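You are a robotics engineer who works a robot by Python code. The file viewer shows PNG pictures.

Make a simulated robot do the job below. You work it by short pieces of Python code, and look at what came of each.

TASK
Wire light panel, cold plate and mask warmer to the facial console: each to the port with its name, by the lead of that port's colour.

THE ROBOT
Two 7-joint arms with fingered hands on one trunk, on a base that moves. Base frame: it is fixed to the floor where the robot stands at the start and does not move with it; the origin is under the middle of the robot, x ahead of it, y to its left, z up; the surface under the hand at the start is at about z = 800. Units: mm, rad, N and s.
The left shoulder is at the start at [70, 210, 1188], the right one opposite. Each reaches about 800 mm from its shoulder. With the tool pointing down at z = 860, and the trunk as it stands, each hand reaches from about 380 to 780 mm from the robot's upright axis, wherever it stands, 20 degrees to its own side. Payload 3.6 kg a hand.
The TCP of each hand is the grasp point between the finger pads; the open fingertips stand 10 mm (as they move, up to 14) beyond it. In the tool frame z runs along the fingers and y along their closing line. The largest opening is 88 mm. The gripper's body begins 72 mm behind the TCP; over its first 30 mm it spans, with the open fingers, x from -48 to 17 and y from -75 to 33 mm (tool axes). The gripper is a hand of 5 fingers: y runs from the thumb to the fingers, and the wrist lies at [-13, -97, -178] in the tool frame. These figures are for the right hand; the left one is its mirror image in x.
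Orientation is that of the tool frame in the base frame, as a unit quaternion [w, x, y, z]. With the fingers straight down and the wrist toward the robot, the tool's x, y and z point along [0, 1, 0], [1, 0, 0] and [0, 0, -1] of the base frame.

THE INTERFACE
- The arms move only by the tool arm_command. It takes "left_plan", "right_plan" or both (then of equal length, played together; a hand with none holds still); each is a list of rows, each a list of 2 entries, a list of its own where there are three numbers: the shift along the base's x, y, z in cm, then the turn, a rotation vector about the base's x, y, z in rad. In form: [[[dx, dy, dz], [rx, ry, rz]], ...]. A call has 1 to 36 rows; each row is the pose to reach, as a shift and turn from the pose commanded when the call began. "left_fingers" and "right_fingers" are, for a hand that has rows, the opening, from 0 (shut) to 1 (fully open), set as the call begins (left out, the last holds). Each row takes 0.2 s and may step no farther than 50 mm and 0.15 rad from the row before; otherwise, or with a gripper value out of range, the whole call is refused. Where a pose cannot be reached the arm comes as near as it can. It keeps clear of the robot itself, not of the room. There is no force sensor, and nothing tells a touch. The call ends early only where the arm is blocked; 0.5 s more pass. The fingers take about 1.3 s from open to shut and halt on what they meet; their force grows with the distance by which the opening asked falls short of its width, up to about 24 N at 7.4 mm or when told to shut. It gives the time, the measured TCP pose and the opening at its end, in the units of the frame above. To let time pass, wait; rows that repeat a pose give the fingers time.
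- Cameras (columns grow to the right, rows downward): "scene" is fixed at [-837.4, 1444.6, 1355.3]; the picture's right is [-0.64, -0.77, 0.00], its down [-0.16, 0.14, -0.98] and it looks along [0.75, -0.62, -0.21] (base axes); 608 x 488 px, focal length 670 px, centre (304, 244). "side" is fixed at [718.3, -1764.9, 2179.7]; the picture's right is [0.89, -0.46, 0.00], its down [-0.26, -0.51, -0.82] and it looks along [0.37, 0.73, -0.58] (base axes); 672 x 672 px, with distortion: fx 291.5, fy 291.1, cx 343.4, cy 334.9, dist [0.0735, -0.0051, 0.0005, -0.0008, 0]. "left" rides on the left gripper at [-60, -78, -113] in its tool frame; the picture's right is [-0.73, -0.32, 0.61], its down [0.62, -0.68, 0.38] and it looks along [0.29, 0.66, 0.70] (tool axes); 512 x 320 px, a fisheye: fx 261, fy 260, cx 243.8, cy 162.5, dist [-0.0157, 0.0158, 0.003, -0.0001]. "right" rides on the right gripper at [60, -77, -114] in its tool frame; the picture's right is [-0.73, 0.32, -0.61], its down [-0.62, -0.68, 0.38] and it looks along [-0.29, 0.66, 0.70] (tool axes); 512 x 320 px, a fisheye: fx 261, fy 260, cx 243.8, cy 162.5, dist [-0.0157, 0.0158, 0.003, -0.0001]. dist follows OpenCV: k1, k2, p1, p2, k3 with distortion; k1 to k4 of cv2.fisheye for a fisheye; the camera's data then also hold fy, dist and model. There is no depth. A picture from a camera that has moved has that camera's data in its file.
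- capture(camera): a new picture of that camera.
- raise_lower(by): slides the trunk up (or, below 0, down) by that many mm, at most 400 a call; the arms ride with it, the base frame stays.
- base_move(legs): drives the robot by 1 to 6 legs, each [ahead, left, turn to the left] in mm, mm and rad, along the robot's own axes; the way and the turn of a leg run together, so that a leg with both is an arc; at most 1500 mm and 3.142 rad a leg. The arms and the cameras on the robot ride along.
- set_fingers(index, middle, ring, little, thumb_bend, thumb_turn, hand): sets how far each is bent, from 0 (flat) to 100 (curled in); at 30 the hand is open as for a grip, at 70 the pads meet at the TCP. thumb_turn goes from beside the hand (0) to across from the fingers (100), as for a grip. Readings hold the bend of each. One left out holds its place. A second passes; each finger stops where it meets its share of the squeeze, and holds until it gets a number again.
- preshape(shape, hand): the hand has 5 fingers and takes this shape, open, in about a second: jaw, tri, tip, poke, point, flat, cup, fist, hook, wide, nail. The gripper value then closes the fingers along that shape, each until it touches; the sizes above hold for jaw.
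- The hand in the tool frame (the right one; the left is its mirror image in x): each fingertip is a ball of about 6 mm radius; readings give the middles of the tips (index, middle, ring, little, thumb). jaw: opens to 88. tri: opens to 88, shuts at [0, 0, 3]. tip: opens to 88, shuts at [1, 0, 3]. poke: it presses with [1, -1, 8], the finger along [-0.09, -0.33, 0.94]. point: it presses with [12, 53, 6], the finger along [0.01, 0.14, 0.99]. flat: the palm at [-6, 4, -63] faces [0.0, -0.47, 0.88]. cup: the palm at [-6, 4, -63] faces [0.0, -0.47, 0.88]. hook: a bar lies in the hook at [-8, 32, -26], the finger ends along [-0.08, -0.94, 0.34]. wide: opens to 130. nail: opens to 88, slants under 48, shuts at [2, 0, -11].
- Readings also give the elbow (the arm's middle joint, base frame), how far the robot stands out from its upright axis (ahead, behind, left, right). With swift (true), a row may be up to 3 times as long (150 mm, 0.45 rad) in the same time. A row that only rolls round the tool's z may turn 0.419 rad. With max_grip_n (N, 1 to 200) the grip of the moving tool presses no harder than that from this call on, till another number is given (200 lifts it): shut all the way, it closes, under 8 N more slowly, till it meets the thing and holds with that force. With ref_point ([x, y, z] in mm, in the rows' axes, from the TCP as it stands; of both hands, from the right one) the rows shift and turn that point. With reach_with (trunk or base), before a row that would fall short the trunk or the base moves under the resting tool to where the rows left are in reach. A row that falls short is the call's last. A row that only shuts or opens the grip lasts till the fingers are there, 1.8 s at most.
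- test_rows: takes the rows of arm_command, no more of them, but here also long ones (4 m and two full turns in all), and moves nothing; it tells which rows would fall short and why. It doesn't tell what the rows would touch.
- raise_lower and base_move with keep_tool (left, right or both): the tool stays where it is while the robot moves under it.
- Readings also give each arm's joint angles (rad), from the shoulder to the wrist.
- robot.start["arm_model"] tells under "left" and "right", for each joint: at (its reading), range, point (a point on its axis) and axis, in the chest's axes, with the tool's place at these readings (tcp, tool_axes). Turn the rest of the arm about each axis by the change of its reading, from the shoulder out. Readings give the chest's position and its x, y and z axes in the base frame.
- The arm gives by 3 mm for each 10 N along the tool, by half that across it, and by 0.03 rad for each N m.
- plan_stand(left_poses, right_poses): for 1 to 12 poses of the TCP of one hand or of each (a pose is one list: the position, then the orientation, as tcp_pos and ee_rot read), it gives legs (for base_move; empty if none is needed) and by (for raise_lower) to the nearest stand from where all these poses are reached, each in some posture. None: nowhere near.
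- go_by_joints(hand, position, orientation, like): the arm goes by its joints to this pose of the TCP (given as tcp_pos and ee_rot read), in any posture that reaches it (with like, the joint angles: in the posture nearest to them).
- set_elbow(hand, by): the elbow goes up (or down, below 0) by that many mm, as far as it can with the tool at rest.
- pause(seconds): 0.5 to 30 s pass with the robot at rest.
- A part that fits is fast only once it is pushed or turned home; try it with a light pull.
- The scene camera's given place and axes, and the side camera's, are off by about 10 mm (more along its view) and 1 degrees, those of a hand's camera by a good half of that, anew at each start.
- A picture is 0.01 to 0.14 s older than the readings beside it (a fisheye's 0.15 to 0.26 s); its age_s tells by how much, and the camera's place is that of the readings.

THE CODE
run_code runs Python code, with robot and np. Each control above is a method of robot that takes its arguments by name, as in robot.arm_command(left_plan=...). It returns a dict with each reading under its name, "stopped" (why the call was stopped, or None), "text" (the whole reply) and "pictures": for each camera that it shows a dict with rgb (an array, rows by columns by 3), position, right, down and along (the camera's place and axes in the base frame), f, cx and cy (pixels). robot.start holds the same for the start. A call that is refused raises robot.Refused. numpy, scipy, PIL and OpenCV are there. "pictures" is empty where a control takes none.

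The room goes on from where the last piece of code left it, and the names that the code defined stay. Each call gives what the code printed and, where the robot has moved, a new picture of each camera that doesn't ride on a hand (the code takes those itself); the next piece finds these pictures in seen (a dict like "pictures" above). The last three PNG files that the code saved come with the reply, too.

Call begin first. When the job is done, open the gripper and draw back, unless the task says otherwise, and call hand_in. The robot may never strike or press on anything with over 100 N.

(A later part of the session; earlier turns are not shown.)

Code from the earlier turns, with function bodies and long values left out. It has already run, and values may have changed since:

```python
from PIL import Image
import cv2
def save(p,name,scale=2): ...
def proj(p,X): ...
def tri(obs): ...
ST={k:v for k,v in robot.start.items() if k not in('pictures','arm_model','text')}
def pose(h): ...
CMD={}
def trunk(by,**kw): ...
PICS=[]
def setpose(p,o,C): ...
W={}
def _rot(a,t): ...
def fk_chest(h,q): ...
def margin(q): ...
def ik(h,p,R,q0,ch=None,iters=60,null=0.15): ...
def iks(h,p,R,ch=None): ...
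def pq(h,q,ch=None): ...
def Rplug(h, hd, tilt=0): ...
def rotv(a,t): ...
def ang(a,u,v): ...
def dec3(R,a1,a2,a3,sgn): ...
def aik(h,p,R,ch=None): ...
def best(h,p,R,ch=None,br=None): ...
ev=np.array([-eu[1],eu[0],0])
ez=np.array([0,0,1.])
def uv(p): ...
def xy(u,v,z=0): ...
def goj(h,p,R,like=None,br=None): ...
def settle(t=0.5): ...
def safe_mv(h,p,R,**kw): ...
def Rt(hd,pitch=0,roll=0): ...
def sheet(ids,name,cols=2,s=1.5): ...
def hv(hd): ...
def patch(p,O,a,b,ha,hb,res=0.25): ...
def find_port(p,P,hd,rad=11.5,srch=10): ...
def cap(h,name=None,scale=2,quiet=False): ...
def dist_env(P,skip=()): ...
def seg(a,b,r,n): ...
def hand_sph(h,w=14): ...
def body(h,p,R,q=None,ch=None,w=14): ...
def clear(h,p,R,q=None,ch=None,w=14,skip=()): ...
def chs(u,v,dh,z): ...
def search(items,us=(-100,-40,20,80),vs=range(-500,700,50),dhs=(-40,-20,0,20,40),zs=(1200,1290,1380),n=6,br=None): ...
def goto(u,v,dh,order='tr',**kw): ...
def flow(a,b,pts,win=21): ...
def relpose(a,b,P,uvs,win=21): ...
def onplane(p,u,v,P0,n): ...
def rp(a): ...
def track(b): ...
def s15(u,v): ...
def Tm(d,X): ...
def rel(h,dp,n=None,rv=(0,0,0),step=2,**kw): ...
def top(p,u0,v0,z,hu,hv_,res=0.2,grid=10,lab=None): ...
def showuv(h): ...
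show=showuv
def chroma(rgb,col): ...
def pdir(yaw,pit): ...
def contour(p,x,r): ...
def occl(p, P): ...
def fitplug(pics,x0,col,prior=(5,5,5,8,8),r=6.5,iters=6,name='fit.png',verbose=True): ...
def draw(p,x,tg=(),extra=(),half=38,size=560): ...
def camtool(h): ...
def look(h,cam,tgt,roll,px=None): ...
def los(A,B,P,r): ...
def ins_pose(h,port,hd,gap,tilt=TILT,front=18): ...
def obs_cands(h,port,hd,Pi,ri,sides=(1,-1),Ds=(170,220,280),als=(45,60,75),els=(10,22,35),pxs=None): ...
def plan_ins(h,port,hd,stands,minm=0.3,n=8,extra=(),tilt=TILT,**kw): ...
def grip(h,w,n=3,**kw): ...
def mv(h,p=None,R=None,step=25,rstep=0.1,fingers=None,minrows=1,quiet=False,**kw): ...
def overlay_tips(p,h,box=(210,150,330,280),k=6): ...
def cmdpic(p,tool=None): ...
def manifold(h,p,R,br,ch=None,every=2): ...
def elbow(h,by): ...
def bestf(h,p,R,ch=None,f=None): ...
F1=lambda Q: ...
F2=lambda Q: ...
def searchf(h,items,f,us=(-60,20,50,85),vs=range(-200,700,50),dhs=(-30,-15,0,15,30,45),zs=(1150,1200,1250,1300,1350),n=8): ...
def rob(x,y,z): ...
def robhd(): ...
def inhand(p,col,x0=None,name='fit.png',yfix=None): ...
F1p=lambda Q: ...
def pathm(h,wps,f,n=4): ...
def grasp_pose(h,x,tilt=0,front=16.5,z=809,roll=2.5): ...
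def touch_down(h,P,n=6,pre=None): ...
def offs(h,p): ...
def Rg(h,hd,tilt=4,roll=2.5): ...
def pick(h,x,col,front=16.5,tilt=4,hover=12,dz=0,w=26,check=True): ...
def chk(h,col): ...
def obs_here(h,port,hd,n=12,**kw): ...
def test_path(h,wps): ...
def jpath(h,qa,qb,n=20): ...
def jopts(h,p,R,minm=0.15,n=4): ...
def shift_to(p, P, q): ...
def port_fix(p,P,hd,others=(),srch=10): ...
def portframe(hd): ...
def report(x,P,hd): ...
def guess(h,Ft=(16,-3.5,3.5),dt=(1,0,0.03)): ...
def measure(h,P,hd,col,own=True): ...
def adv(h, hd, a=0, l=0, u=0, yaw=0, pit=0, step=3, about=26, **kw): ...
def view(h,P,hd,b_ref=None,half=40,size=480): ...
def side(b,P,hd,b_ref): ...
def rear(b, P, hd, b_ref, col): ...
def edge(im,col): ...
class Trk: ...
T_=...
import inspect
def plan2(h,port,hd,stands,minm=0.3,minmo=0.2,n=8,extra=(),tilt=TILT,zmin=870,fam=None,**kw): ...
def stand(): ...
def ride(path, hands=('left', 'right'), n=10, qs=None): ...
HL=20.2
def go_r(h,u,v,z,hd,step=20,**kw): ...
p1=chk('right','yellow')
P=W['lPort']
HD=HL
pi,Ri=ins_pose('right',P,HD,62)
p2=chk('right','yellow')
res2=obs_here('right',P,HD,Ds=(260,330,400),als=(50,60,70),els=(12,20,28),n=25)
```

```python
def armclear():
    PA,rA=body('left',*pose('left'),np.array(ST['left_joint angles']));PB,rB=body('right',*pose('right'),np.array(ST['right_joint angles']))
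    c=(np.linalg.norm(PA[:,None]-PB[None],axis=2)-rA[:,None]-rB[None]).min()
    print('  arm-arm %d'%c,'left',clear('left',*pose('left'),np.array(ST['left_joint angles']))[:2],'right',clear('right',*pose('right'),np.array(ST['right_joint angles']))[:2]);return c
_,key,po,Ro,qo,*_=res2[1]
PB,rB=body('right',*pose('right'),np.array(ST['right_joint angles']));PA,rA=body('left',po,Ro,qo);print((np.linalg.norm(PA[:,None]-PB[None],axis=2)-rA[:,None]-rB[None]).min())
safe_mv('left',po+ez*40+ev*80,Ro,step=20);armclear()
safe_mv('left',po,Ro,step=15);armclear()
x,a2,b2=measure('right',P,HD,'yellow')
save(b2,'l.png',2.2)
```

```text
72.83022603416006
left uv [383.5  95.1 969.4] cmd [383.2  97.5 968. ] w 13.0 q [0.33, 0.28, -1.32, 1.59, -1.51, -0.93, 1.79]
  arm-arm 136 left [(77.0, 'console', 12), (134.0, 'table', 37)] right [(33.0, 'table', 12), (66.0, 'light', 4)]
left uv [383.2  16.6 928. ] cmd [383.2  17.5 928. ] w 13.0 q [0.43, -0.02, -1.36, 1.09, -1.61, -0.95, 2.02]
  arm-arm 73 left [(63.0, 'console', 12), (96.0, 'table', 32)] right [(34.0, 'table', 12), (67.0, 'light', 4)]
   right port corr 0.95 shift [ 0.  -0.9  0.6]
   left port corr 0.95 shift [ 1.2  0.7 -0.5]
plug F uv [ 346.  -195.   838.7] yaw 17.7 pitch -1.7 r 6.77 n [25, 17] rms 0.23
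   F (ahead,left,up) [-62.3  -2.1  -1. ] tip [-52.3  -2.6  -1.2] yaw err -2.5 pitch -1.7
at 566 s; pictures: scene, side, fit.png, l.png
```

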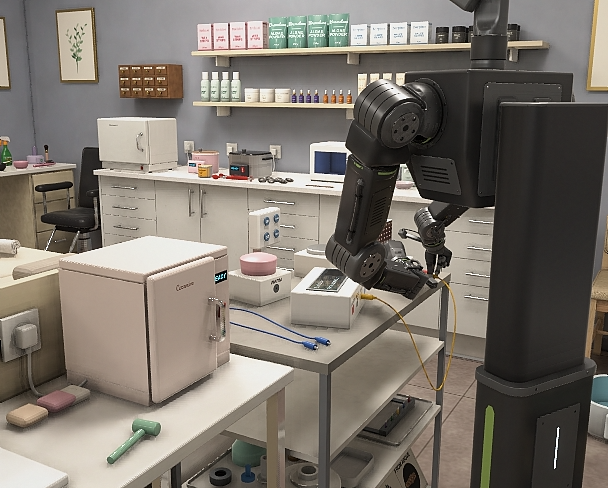

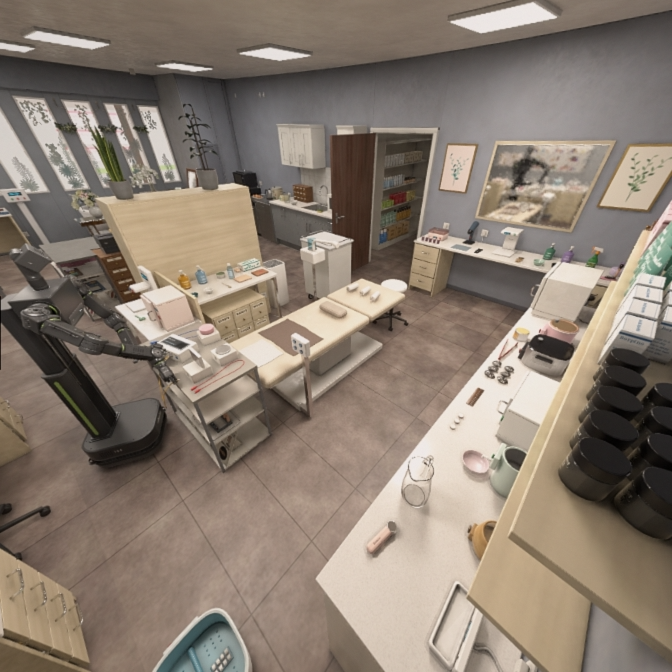

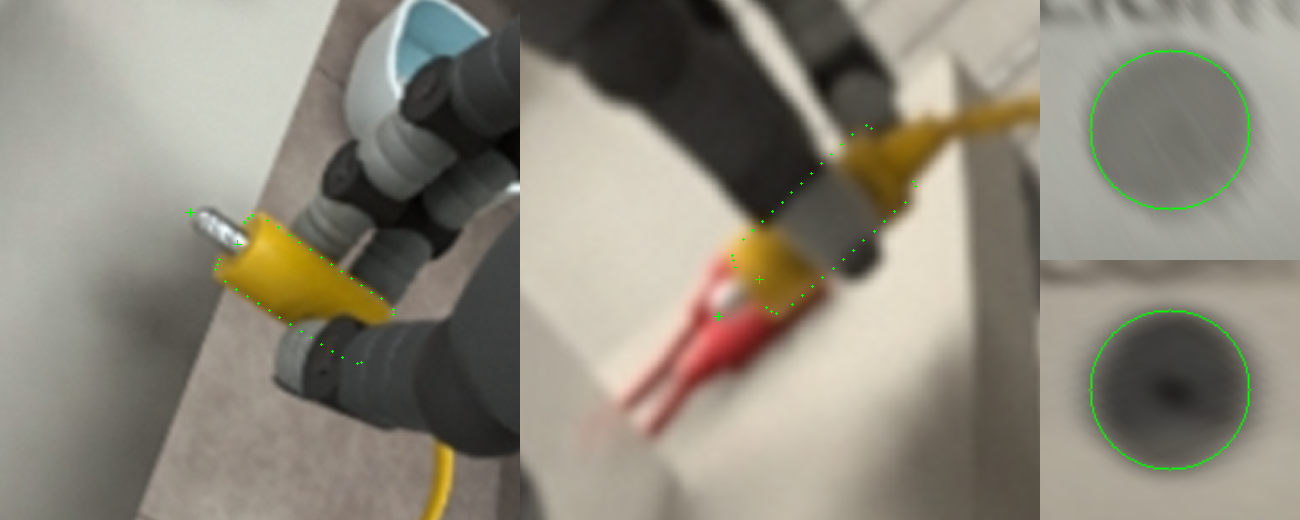

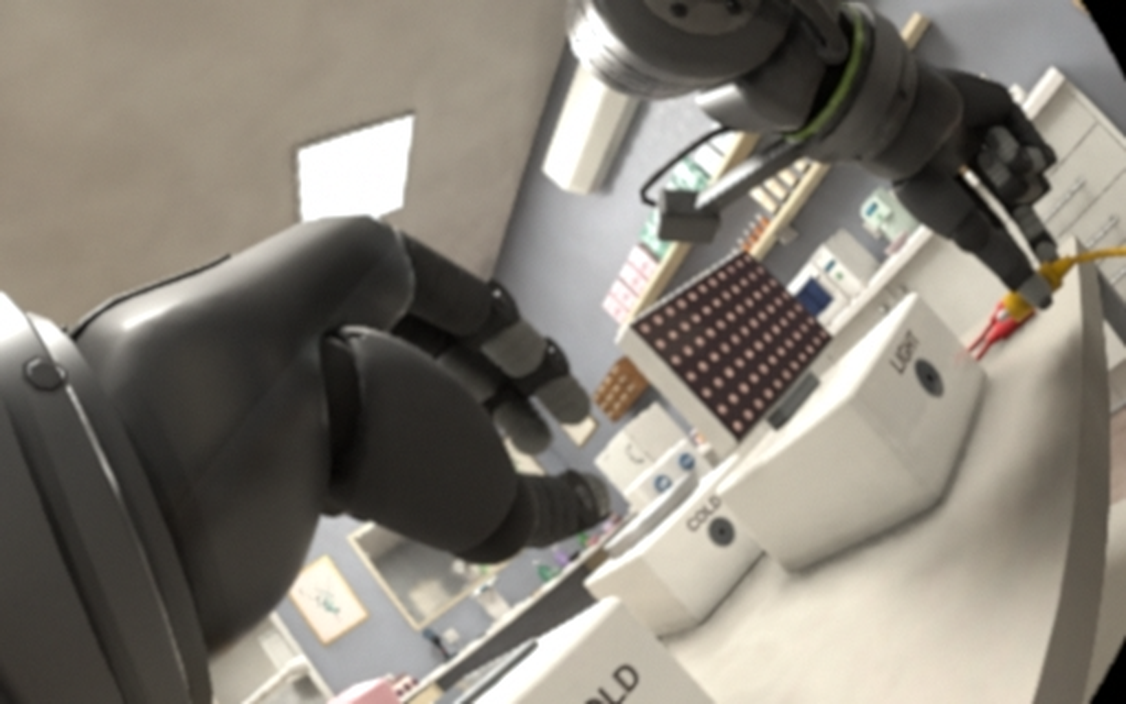

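```python
adv('right',HD,a=12,l=2.6,u=1.2,yaw=2.0,pit=1.5)
x,a2,b2=measure('right',P,HD,'yellow');import shutil;shutil.copy('fit.png','fit0.png')
adv('right',HD,a=30)
x,a2,b3=measure('right',P,HD,'yellow',own=False)
```

```text
right port corr 0.92 shift [ 0.7 -1.1  0.9]
   left port corr 0.95 shift [ 1.1  0.8 -0.7]
plug F uv [ 357.7 -194.9  836.9] yaw 14.3 pitch -5.7 r 6.94 n [20, 21] rms 0.41
   F (ahead,left,up) [-50.6  -1.7  -2.8] tip [-40.7  -2.7  -3.8] yaw err -5.9 pitch -5.7
   left port corr 0.94 shift [ 1.1  0.8 -0.8]
plug F uv [ 387.7 -190.9  841.4] yaw 20.5 pitch 4.8 r 6.58 n [22, 17] rms 0.40
   F (ahead,left,up) [-20.7   3.    1.7] tip [-10.7   3.    2.5] yaw err 0.3 pitch 4.8
at 571 s; pictures: scene, side, fit0.png, fit.png
```

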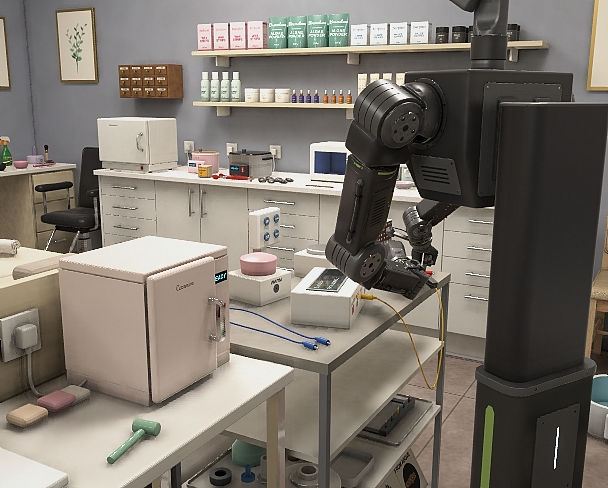

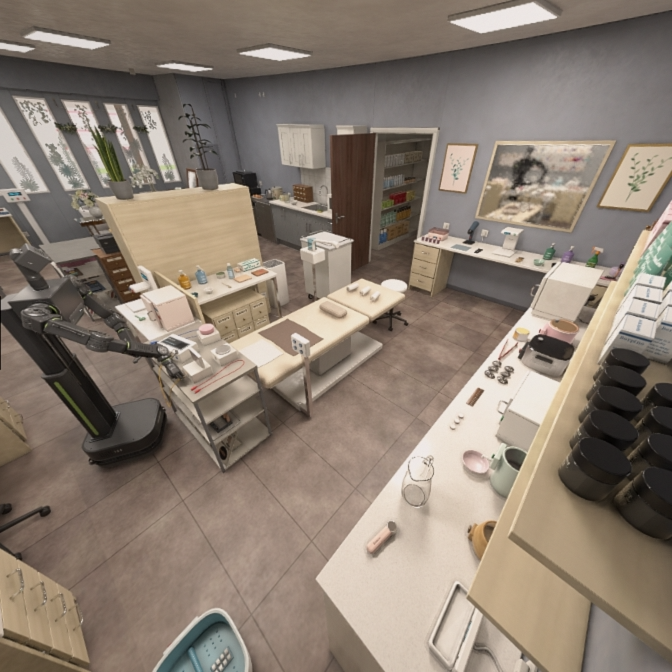

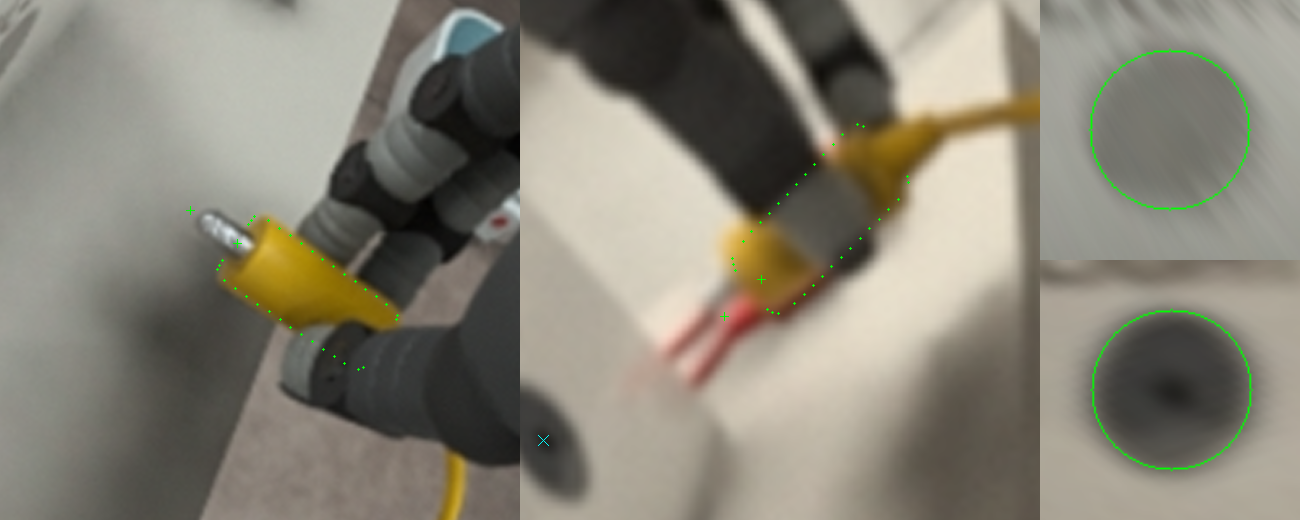

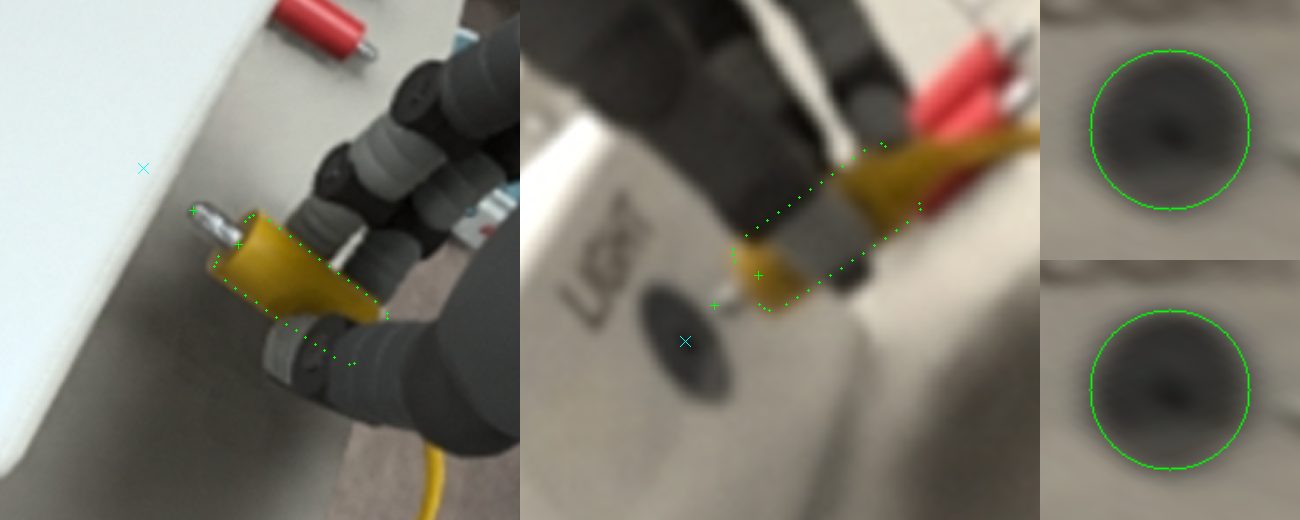

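```python
im,a,b=view('right',P,HD,b3)
Image.fromarray(im).save('v.png')
```

```text
  tcp [-39.1  -0.3   3.4] cmd [-38.    1.7   4.5] w 9.4
at 571 s; pictures: scene, side, v.png
```

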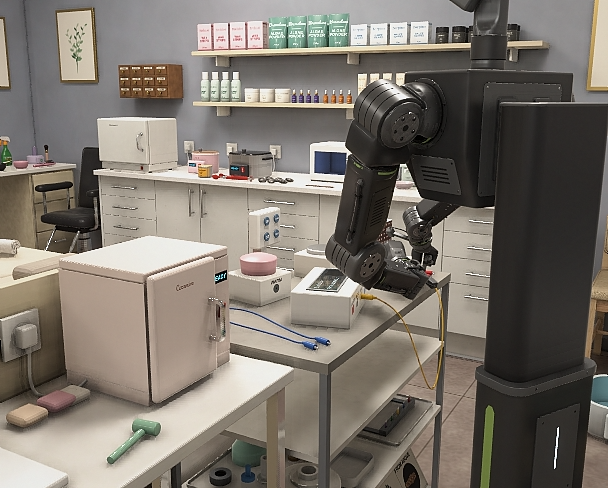

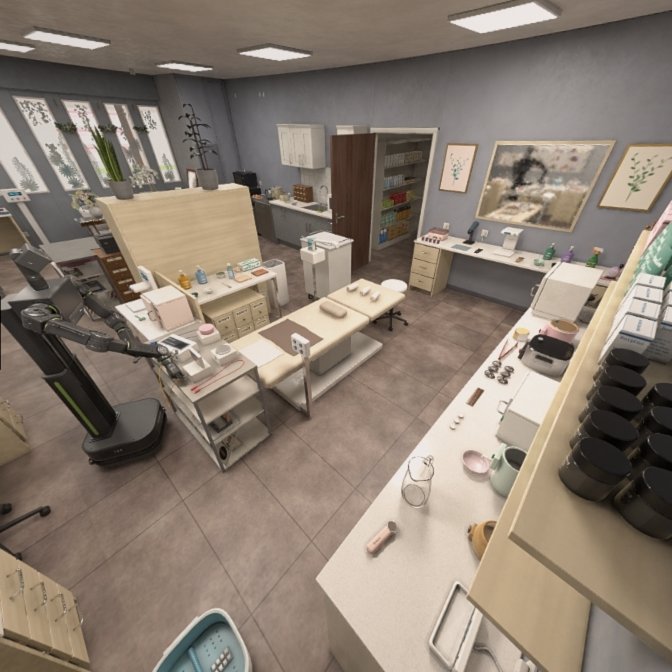

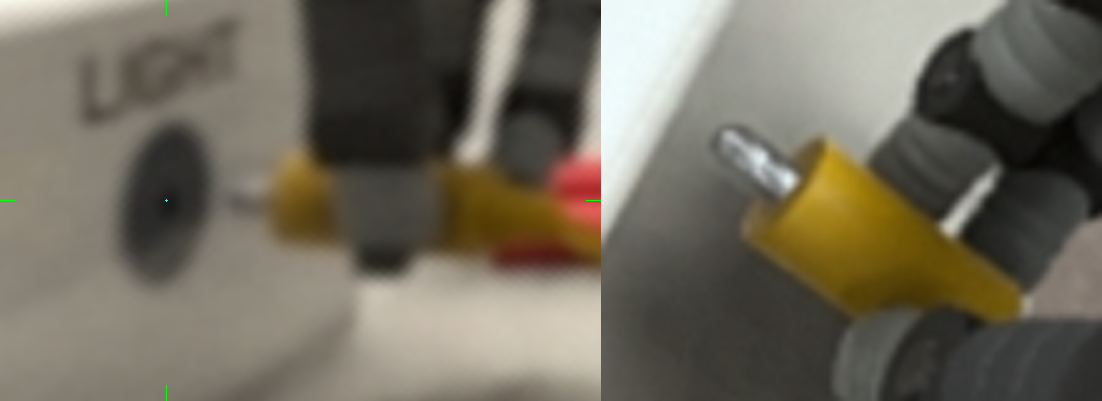

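```python
def chroma(rgb,col):
    r,g,b=[rgb[...,i].astype(float) for i in range(3)];s=r+g+b+60
    c={'yellow':np.maximum(g-b,0)*1.15,'red':np.maximum(r-g-0.45*np.maximum(g-b,0),0),'blue':np.maximum(b-(r+g)/2,-10)}[col]
    return c/np.sqrt(s)/np.sqrt(400)*1.0/4
def remeasure(ia,ib,P,hd,col,own=True,sh=None):
    a=PICS[ia];b=PICS[ib]
    if own:a2,im,c=port_fix(a,P,hd)
    else:a2=a
    b2,im,c=port_fix(b,P,hd)
    t,R=a['tool'];d=R@np.array([1,0,0.03]);g=list(t+R@[17,-1,5])+[np.degrees(np.arctan2(d[1],d[0])),np.degrees(np.arcsin(d[2]))]
    x=fitplug([a2,b2],g,col,prior=(5,5,5,4,6),name='m%d.png'%ia);report(x,P,hd);print('   cmd',portframe(hd)@(a['cmd'][0]-P),'read',portframe(hd)@(t-P),'F tool',R.T@(x[:3]-(a2['position']-R@camtool(a['hand'])[0])))
n=len(PICS);print([(p['id'],p['hand']) for p in PICS[-9:]])
remeasure(n-8,n-7,P,HD,'yellow');remeasure(n-6,n-5,P,HD,'yellow');remeasure(n-2,n-1,P,HD,'yellow',own=False)
```

```text
[(219, 'right'), (220, 'right'), (221, 'left'), (222, 'right'), (223, 'left'), (224, 'right'), (225, 'left'), (226, 'right'), (227, 'left')]
   right port corr 0.95 shift [ 0.  -0.9  0.6]
   left port corr 0.95 shift [ 1.2  0.7 -0.5]
plug F uv [ 346.  -195.4  838.4] yaw 15.9 pitch -3.0 r 6.78 n [24, 20] rms 0.28
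   F (ahead,left,up) [-62.3  -2.5  -1.3] tip [-52.3  -3.2  -1.8] yaw err -4.3 pitch -3.0
   cmd [-80.  -0.   4.] read [-82.3  -2.1   3.9] F tool [18.7 -0.6  5.7]
   right port corr 0.92 shift [ 0.7 -1.1  0.9]
   left port corr 0.95 shift [ 1.1  0.8 -0.7]
plug F uv [ 357.1 -192.6  839.8] yaw 21.5 pitch 2.7 r 6.76 n [22, 21] rms 0.23
   F (ahead,left,up) [-51.2   0.6   0.1] tip [-41.3   0.8   0.6] yaw err 1.3 pitch 2.7
   cmd [-68.    1.7   4.5] read [-70.7   1.    3.3] F tool [18.2 -1.   5.5]
   left port corr 0.94 shift [ 1.1  0.8 -0.8]
plug F uv [ 387.6 -190.7  841.6] yaw 20.6 pitch 4.9 r 6.53 n [21, 19] rms 0.23
   F (ahead,left,up) [-20.8   3.1   1.9] tip [-10.8   3.2   2.8] yaw err 0.4 pitch 4.9
   cmd [-38.    1.7   4.5] read [-39.1  -0.3   3.4] F tool [18.6 -2.3  2. ]
at 571 s; pictures: m220.png, m222.png, m226.png
```

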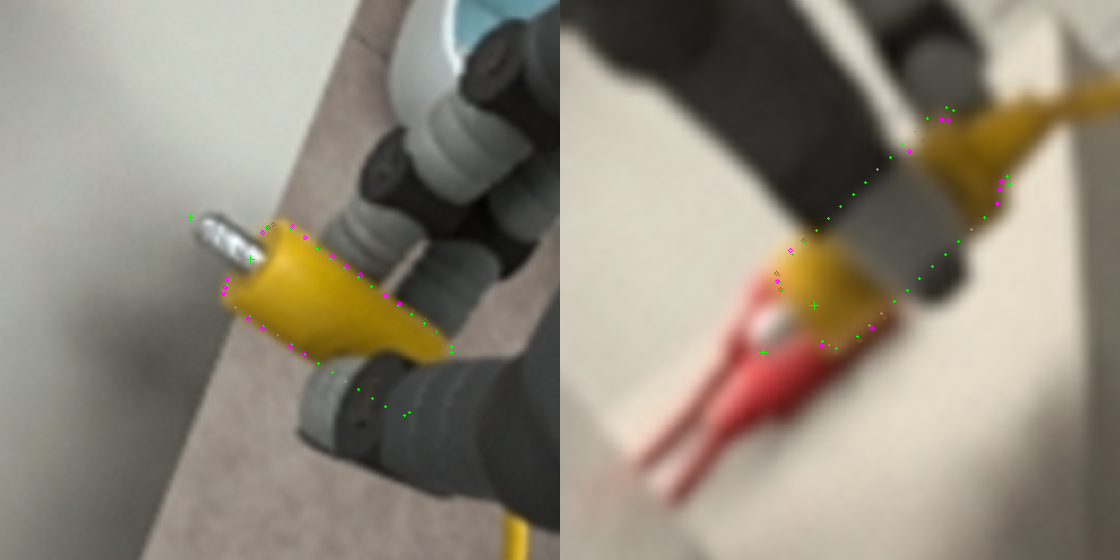

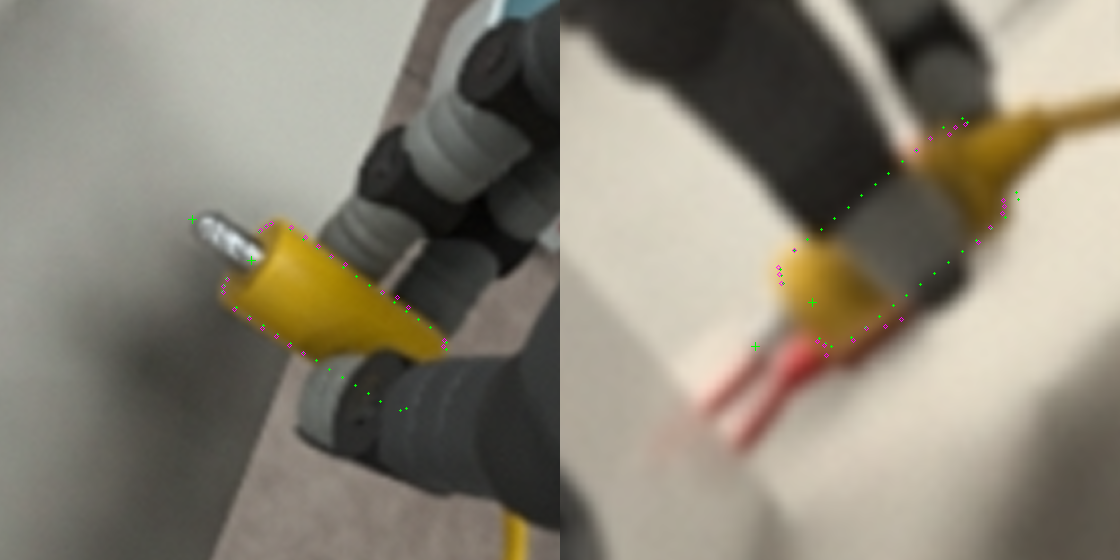

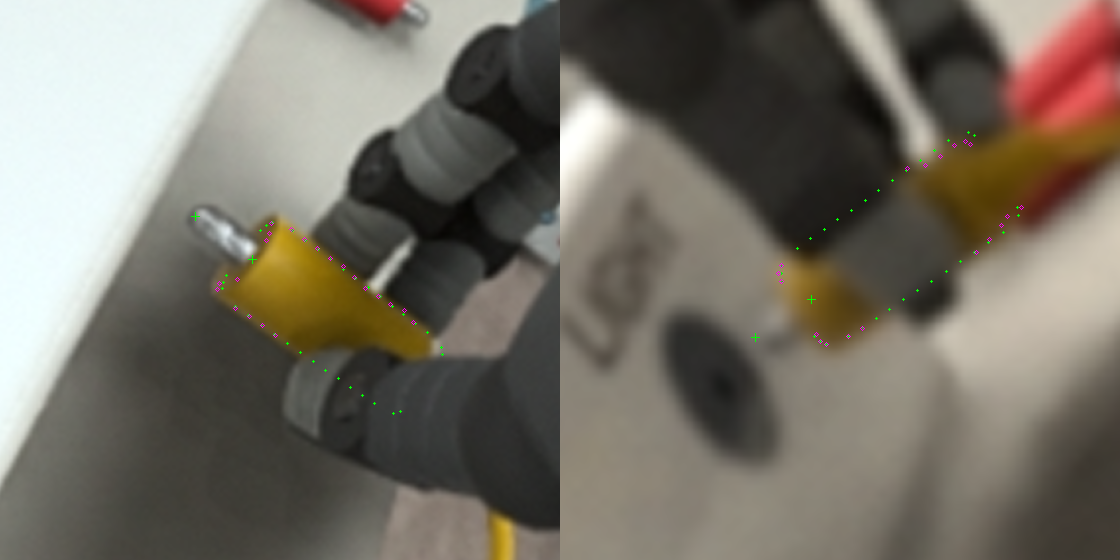

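```python
a222,_,_=port_fix(PICS[222],P,HD)
def carry(p,ref):
    # camera pose of p from a port-fixed picture plus the commanded change
    q=dict(p);(t0,R0),(t1,R1)=ref['cmd'],p['cmd'];D=R1@R0.T
    setpose(q,t1+D@(ref['position']-t0),D@np.stack([ref['right'],ref['down'],ref['along']],1));return q
def zoom(p,c,half=14,k=16):
    c=np.round(c).astype(int);im=cv2.resize(np.ascontiguousarray(p['rgb'][c[1]-half:c[1]+half,c[0]-half:c[0]+half]),None,fx=k,fy=k,interpolation=cv2.INTER_CUBIC)
    for i in range(0,2*half,4):
        cv2.putText(im,str(c[0]-half+i),(int((i+.5)*k)-10,12),0,0.35,(0,0,255),1);cv2.putText(im,str(c[1]-half+i),(0,int((i+.5)*k)+4),0,0.35,(0,0,255),1)
        for j in range(0,2*half,4):cv2.circle(im,(int((i+.5)*k),int((j+.5)*k)),1,(0,0,255),-1)
    return im
a=carry(PICS[226],a222);print('carry vs read',portframe(HD)@(a['position']-PICS[226]['position']))
b,_,_=port_fix(PICS[227],P,HD)
x=fitplug([a,b],guess('right'),'yellow',prior=(5,5,5,4,6));report(x,P,HD)
T_=x[:3]+pdir(x[3],x[4])*6
Image.fromarray(np.hstack([zoom(PICS[222],proj(a,T_)),zoom(a,proj(a,T_)),zoom(b,proj(b,T_))])).save('z.png')
print(proj(a,P-hv(HD)*12),proj(b,P-hv(HD)*12))
```

```text
right port corr 0.92 shift [ 0.7 -1.1  0.9]
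carry vs read [-0.4 -1.1  1.7]
   left port corr 0.94 shift [ 1.1  0.8 -0.8]
Traceback (most recent call last):
  File "code116", line 14, in <module>
    x=fitplug([a,b],guess('right'),'yellow',prior=(5,5,5,4,6));report(x,P,HD)
  File "code44", line 53, in fitplug
    s=least_squares(res,np.append(x,r),loss='soft_l1' if it<2 else 'cauchy',f_scale=0.4);x=s.x[:5];r=s.x[5]
  File "code44", line 51, in res
    if len(idx):out.append(((proj(p,contour(p,y[:5],y[5])[0])[idx]-tg)*n).sum(1))
                             ~~~~~~~~~~~~~~~~~~~~~~~~~~~~~~~~^^^^^
IndexError: index 34 is out of bounds for axis 0 with size 34
at 571 s; pictures: none, as the robot has not moved
```

```python
src=inspect.getsource(contour).replace("([-20,0,20] if abs(c)>0.5 else [])","([-20,0,20] if abs(c)>0.62 else [-44,44,56])");exec(src)
x=fitplug([a,b],guess('right'),'yellow',prior=(5,5,5,4,6));report(x,P,HD)
T_=x[:3]+pdir(x[3],x[4])*6
Image.fromarray(np.hstack([zoom(PICS[222],proj(a,T_)),zoom(a,proj(a,T_)),zoom(b,proj(b,T_))])).save('z.png')
print(proj(a,P-hv(HD)*12),proj(b,P-hv(HD)*12))
```

```text
plug F uv [ 387.8 -190.3  845.1] yaw 31.6 pitch 16.5 r 6.55 n [22, 18] rms 0.32
   F (ahead,left,up) [-20.6   3.5   5.4] tip [-11.2   5.4   8.3] yaw err 11.4 pitch 16.5
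[208.3 182.8] [428.7 165.5]
at 571 s; pictures: fit.png, z.png
```

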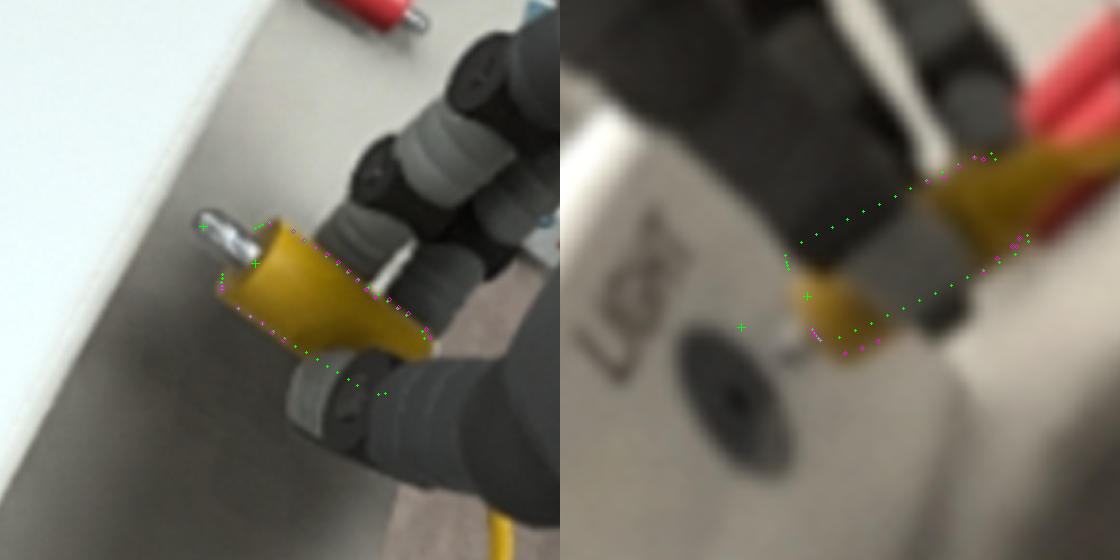

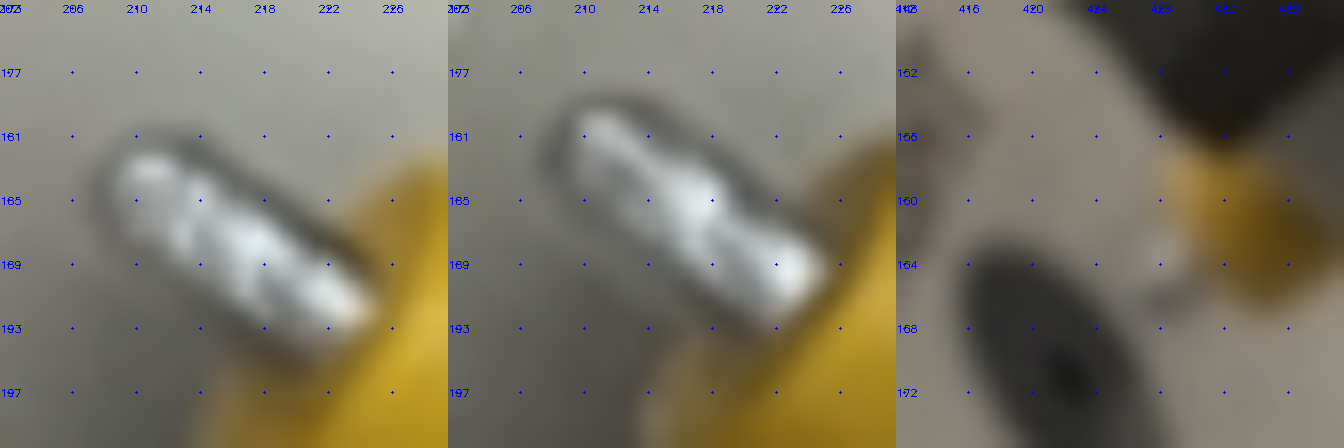

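```python
for qb in [(427.3,165.2),(428,164.8),(427.8,165.5)]:
    X,e=tri([(a,211.3,182.6),(b,*qb)]);print(portframe(HD)@(X-P),e)
    a_=PICS[226];X,e=tri([(a_,211.3,182.6),(b,*qb)]);print('  raw',portframe(HD)@(X-P),e)
def axis_overlay(p,P,hd,c,half=22,k=11,name=None):
    c=np.round(c).astype(int);im=cv2.resize(np.ascontiguousarray(p['rgb'][c[1]-half:c[1]+half,c[0]-half:c[0]+half]),None,fx=k,fy=k,interpolation=cv2.INTER_CUBIC)
    for s in range(0,60,5):
        q=(proj(p,P-hv(hd)*s)-(c-half)+.5)*k;cv2.circle(im,tuple(np.round(q).astype(int)),3 if s%10==0 else 2,(0,255,0),-1)
    return im
Image.fromarray(np.hstack([axis_overlay(a,P,HD,proj(a,P-hv(HD)*25),half=44,k=6),axis_overlay(b,P,HD,proj(b,P-hv(HD)*25),half=22,k=12)])).save('z.png')
```

```text
[-12.2   1.1   2.3] [0.8 0.8]
  raw [-12.2   2.6   2.1] [0. 0.]
[-12.6   0.5   1.7] [0.5 0.5]
  raw [-12.6   1.9   1.5] [0.3 0.3]
[-12.3   0.7   1.5] [0.9 0.9]
  raw [-12.3   2.1   1.3] [0.1 0.1]
at 571 s; pictures: z.png
```

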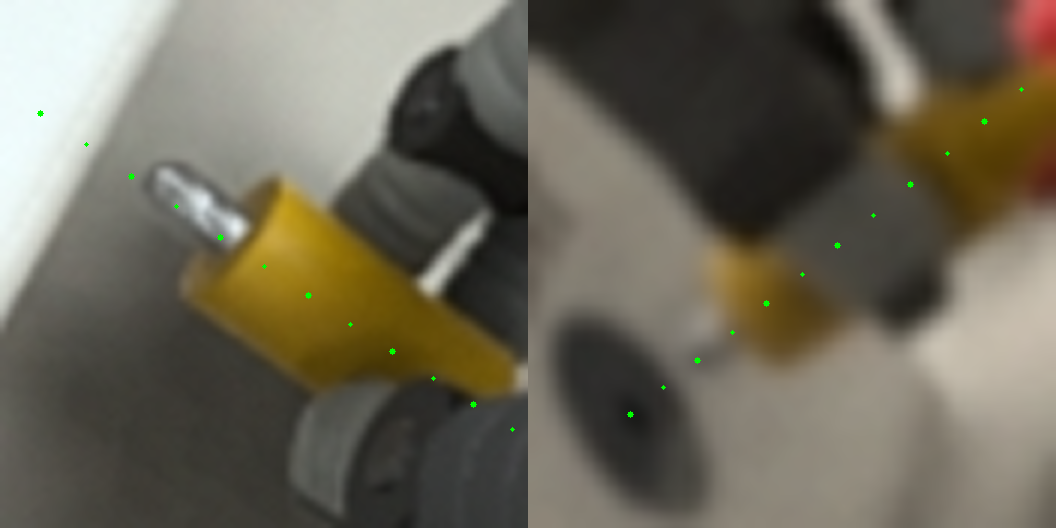

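```python
class Tk:
    def __init__(s,h,P,hd,b_ref,col,devpts,handpt=(-18,12,14)):
        s.h=h;s.o='left' if h=='right' else 'right';s.P=P;s.hd=hd;s.b=b_ref;s.col=col;s.ims=[];s.M=portframe(hd)
        s.dev=[P+s.M.T@np.array(d,float) for d in devpts];s.b0=None;s.prev=None;s.hm=0;s.sg=1 if h=='right' else -1;s.hp=np.array(handpt,float)
    def fixp(s,b):
        b=dict(b);setpose(b,s.b['position'],np.stack([s.b['right'],s.b['down'],s.b['along']],1));return b
    def mm(s,b0,b,X,win=15):
        q=proj(b0,X);f=flow(b0,b,[q],win)[0]
        if f is None:return float('nan')
        e=proj(b0,X+hv(s.hd))-q;return float(np.array(f)@e/(e@e))
    def look(s):
        settle();a=cap(s.h,quiet=True);b=s.fixp(cap(s.o,quiet=True));s.a=a;s.bb=b
        if s.b0 is None:s.b0=b
        t=pose(s.h)[0]
        if s.prev is not None:
            X=s.prev[1]+s.M.T@np.array([0,s.sg*14,16.]);s.hm+=s.mm(s.prev[0],b,X,21)
        s.prev=(b,t)
        dv=[round(s.mm(s.b0,b,X),1) for X in s.dev];s.dv=dv
        im=side(b,s.P,s.hd,s.b);e=edge(im,s.col);s.e=e
        c=s.M@(CMD[s.h][0]-s.P)
        print('cmd',c.round(1),'read',(s.M@(t-s.P)).round(1),'hand %.1f'%s.hm,'rear %.1f z %.1f'%e,'dev',dv,'w',ST[s.h+'_width'])
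        im=im.copy();cv2.putText(im,'%.1f'%c[0],(5,25),0,0.8,(0,255,0),2)
        for xx in(25,55):cv2.line(im,(int(xx/.15),0),(int(xx/.15),30),(0,255,0),1);cv2.line(im,(int(xx/.15),370),(int(xx/.15),400),(0,255,0),1)
        cv2.line(im,(0,200),(20,200),(0,255,0),1);cv2.line(im,(580,200),(600,200),(0,255,0),1)
        s.ims.append(im)
    def step(s,a=0,l=0,u=0,**kw):
        adv(s.h,s.hd,a=a,l=l,u=u,step=1.5,**kw);s.look()
    def sheet(s,n=6,name='t.png'):
        ims=[cv2.resize(i,None,fx=.75,fy=.75,interpolation=cv2.INTER_AREA) for i in s.ims[-n:]]
        while len(ims)%3:ims.append(np.zeros_like(ims[0]))
        Image.fromarray(np.vstack([np.hstack(ims[i:i+3]) for i in range(0,len(ims),3)])).save(name)
T=Tk('right',P,HD,b,'yellow',[(0,8,20),(0,65,-30),(80,60,70)])
T.look()
T.step(a=3,l=-0.8,u=-1.3,pit=-3)
T.step(a=4);T.step(a=3);T.step(a=2);T.step(a=2)
T.sheet();save(T.a,'r.png',2)
```

```text
cmd [-38.    1.7   4.5] read [-39.2  -0.3   3.4] hand 0.0 rear 27.0 z 0.8 dev [0.0, 0.0, 0.0] w 9.4
cmd [-34.9   0.9   4.6] read [-37.    0.7   4.1] hand 3.1 rear 47.3 z -0.4 dev [0.1, 0.8, 0.1] w 9.4
cmd [-30.9   0.9   4.6] read [-32.    0.3   4.6] hand 13.5 rear 43.0 z 0.2 dev [0.1, 0.9, -0.0] w 9.4
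cmd [-27.9   0.9   4.6] read [-30.    0.9   4.6] hand 15.3 rear 40.4 z -0.2 dev [0.2, 1.0, -0.1] w 9.4
cmd [-25.9   0.9   4.6] read [-27.1   0.4   5.6] hand 18.0 rear 37.5 z 1.1 dev [0.6, 1.4, 0.5] w 9.4
cmd [-23.9   0.9   4.6] read [-26.7   0.7   3.4] hand 19.2 rear 36.5 z 0.2 dev [0.7, 1.5, 0.5] w 9.4
at 579 s; pictures: scene, side, t.png, r.png
```

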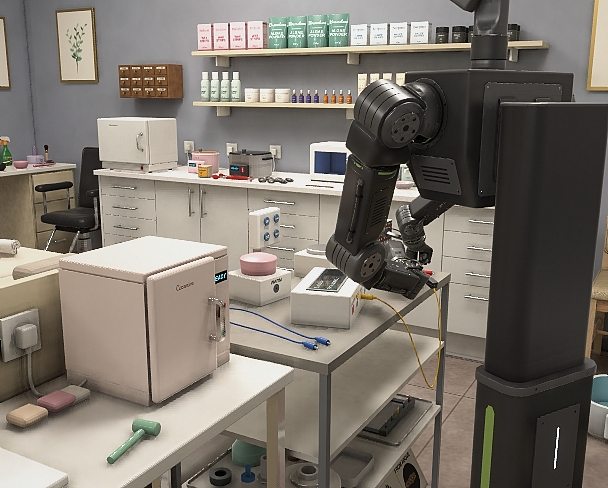

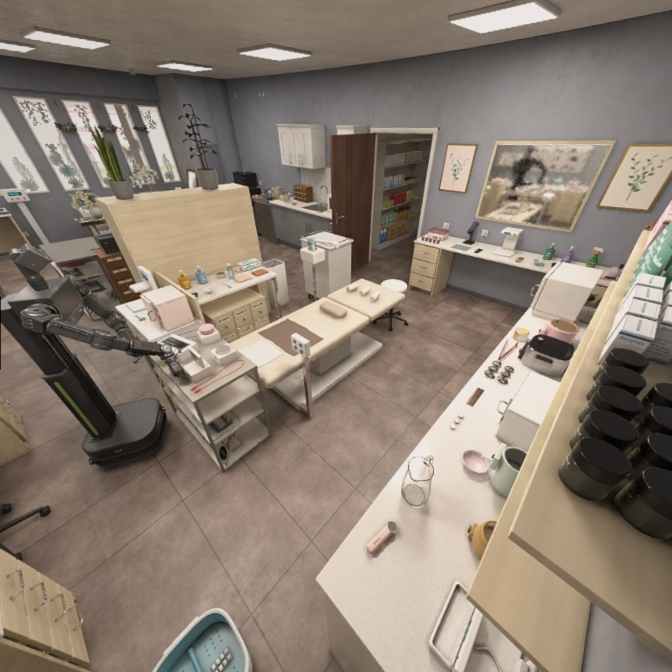

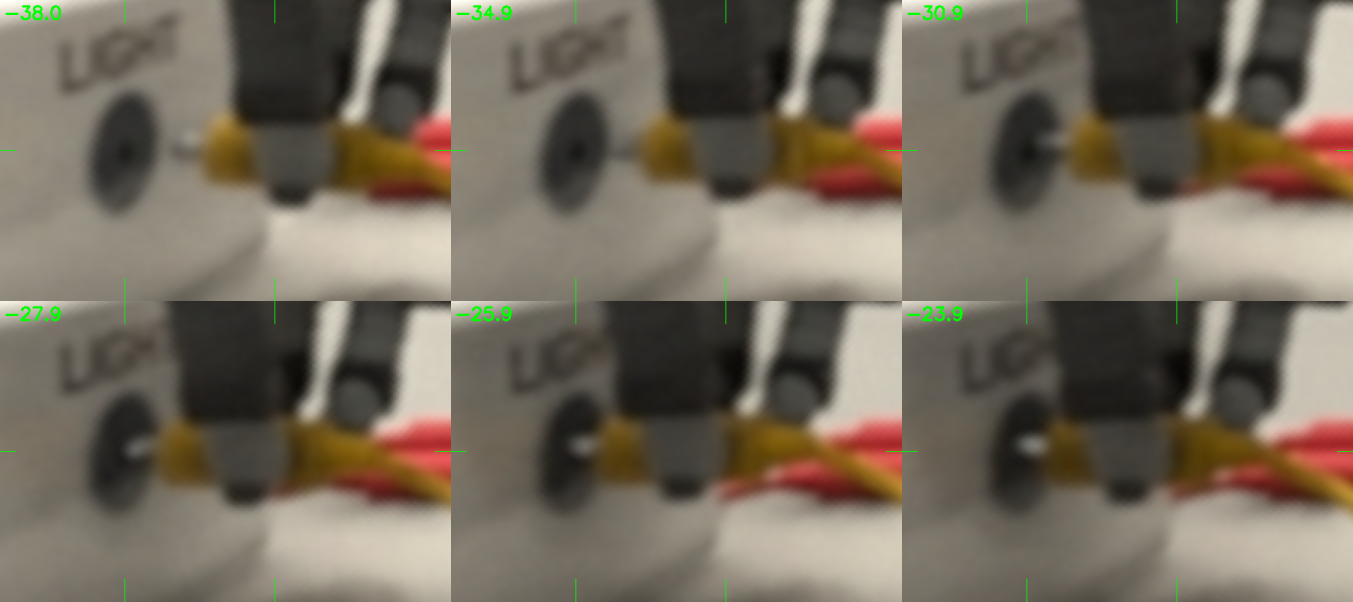

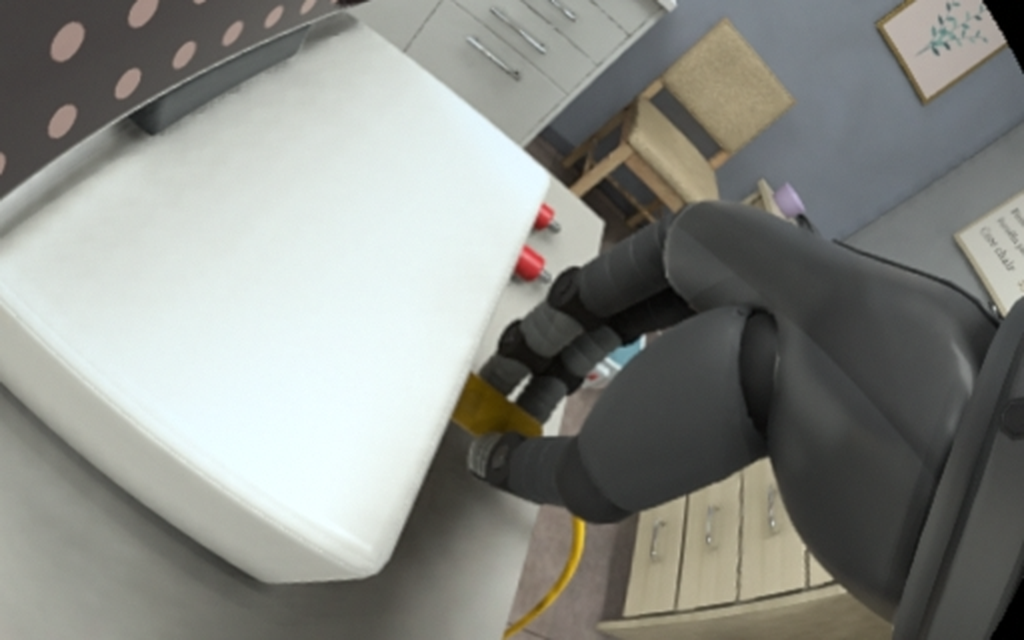

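```python
T.dev=[P+T.M.T@np.array(d,float) for d in [(80,60,70),(130,65,-25)]]+[xy(611,-173,840)]
T.step(a=1.5);T.step(a=1.5)
T.sheet(3)
```

```text
cmd [-22.4   0.9   4.6] read [-26.9   0.8   5. ] hand 19.1 rear 35.9 z 0.6 dev [0.5, 0.1, 0.4] w 9.6
cmd [-20.9   0.9   4.6] read [-24.5   0.1   5.8] hand 20.5 rear 35.0 z 1.7 dev [0.5, 0.6, 0.7] w 9.2
at 581 s; pictures: scene, side, t.png
```

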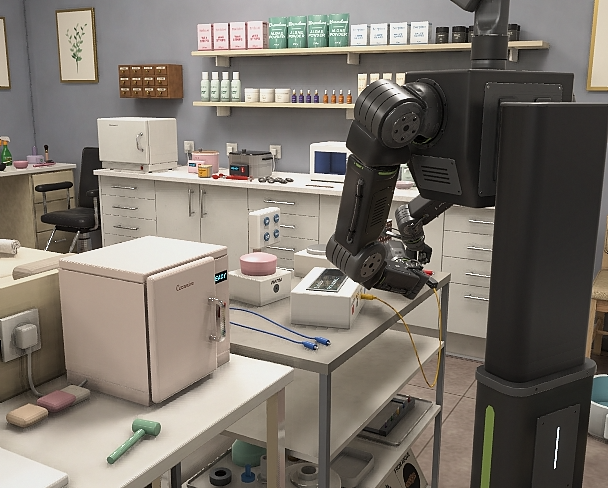

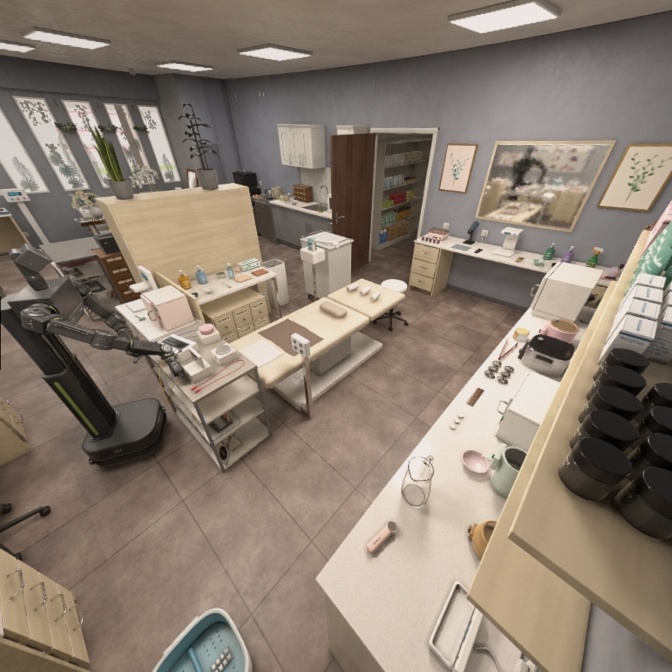

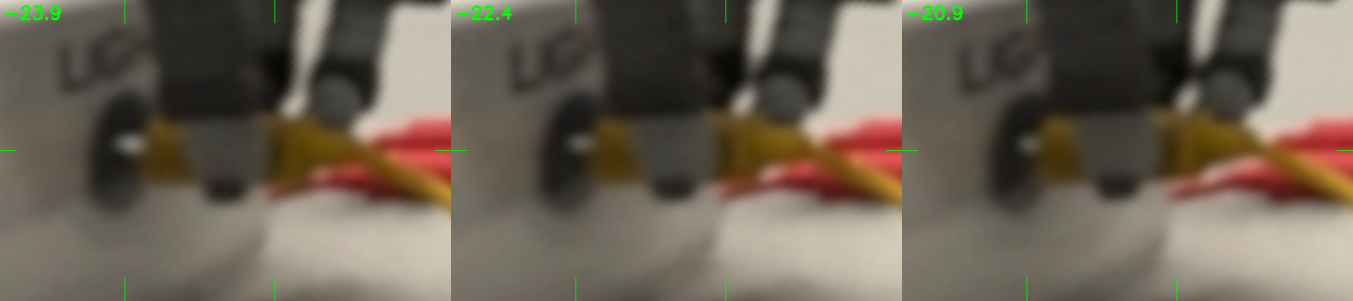

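```python
adv('right',HD,a=-1.0,u=-1.3,step=1);settle()
grip('right',0,n=4,max_grip_n=16)
T.look()
for i in range(3):T.step(a=1.2)
T.sheet(6)
```

```text
grip 7.7 [67.0, 67.0, 100.0, 100.0, 66.0, 100.0] [5.8, 8.6, 2.9] [-8.5, 9.5, 3.4] [-0.1, -11.8, 1.5]
cmd [-21.9   0.9   3.3] read [-23.7   0.5   2.6] hand 19.9 rear 36.2 z -1.4 dev [0.2, -0.1, 0.0] w 7.7
cmd [-20.7   0.9   3.3] read [-23.4   0.6   2.3] hand 20.3 rear 36.3 z -1.4 dev [0.5, 0.2, 0.4] w 7.7
cmd [-19.5   0.9   3.3] read [-23.3   0.4   2.8] hand 20.9 rear 34.5 z -1.9 dev [0.6, 0.6, 0.6] w 7.7
cmd [-18.3   0.9   3.3] read [-22.5   0.    3.6] hand 21.6 rear 34.7 z -1.6 dev [0.6, 0.6, 0.7] w 7.7
at 587 s; pictures: scene, side, t.png
```

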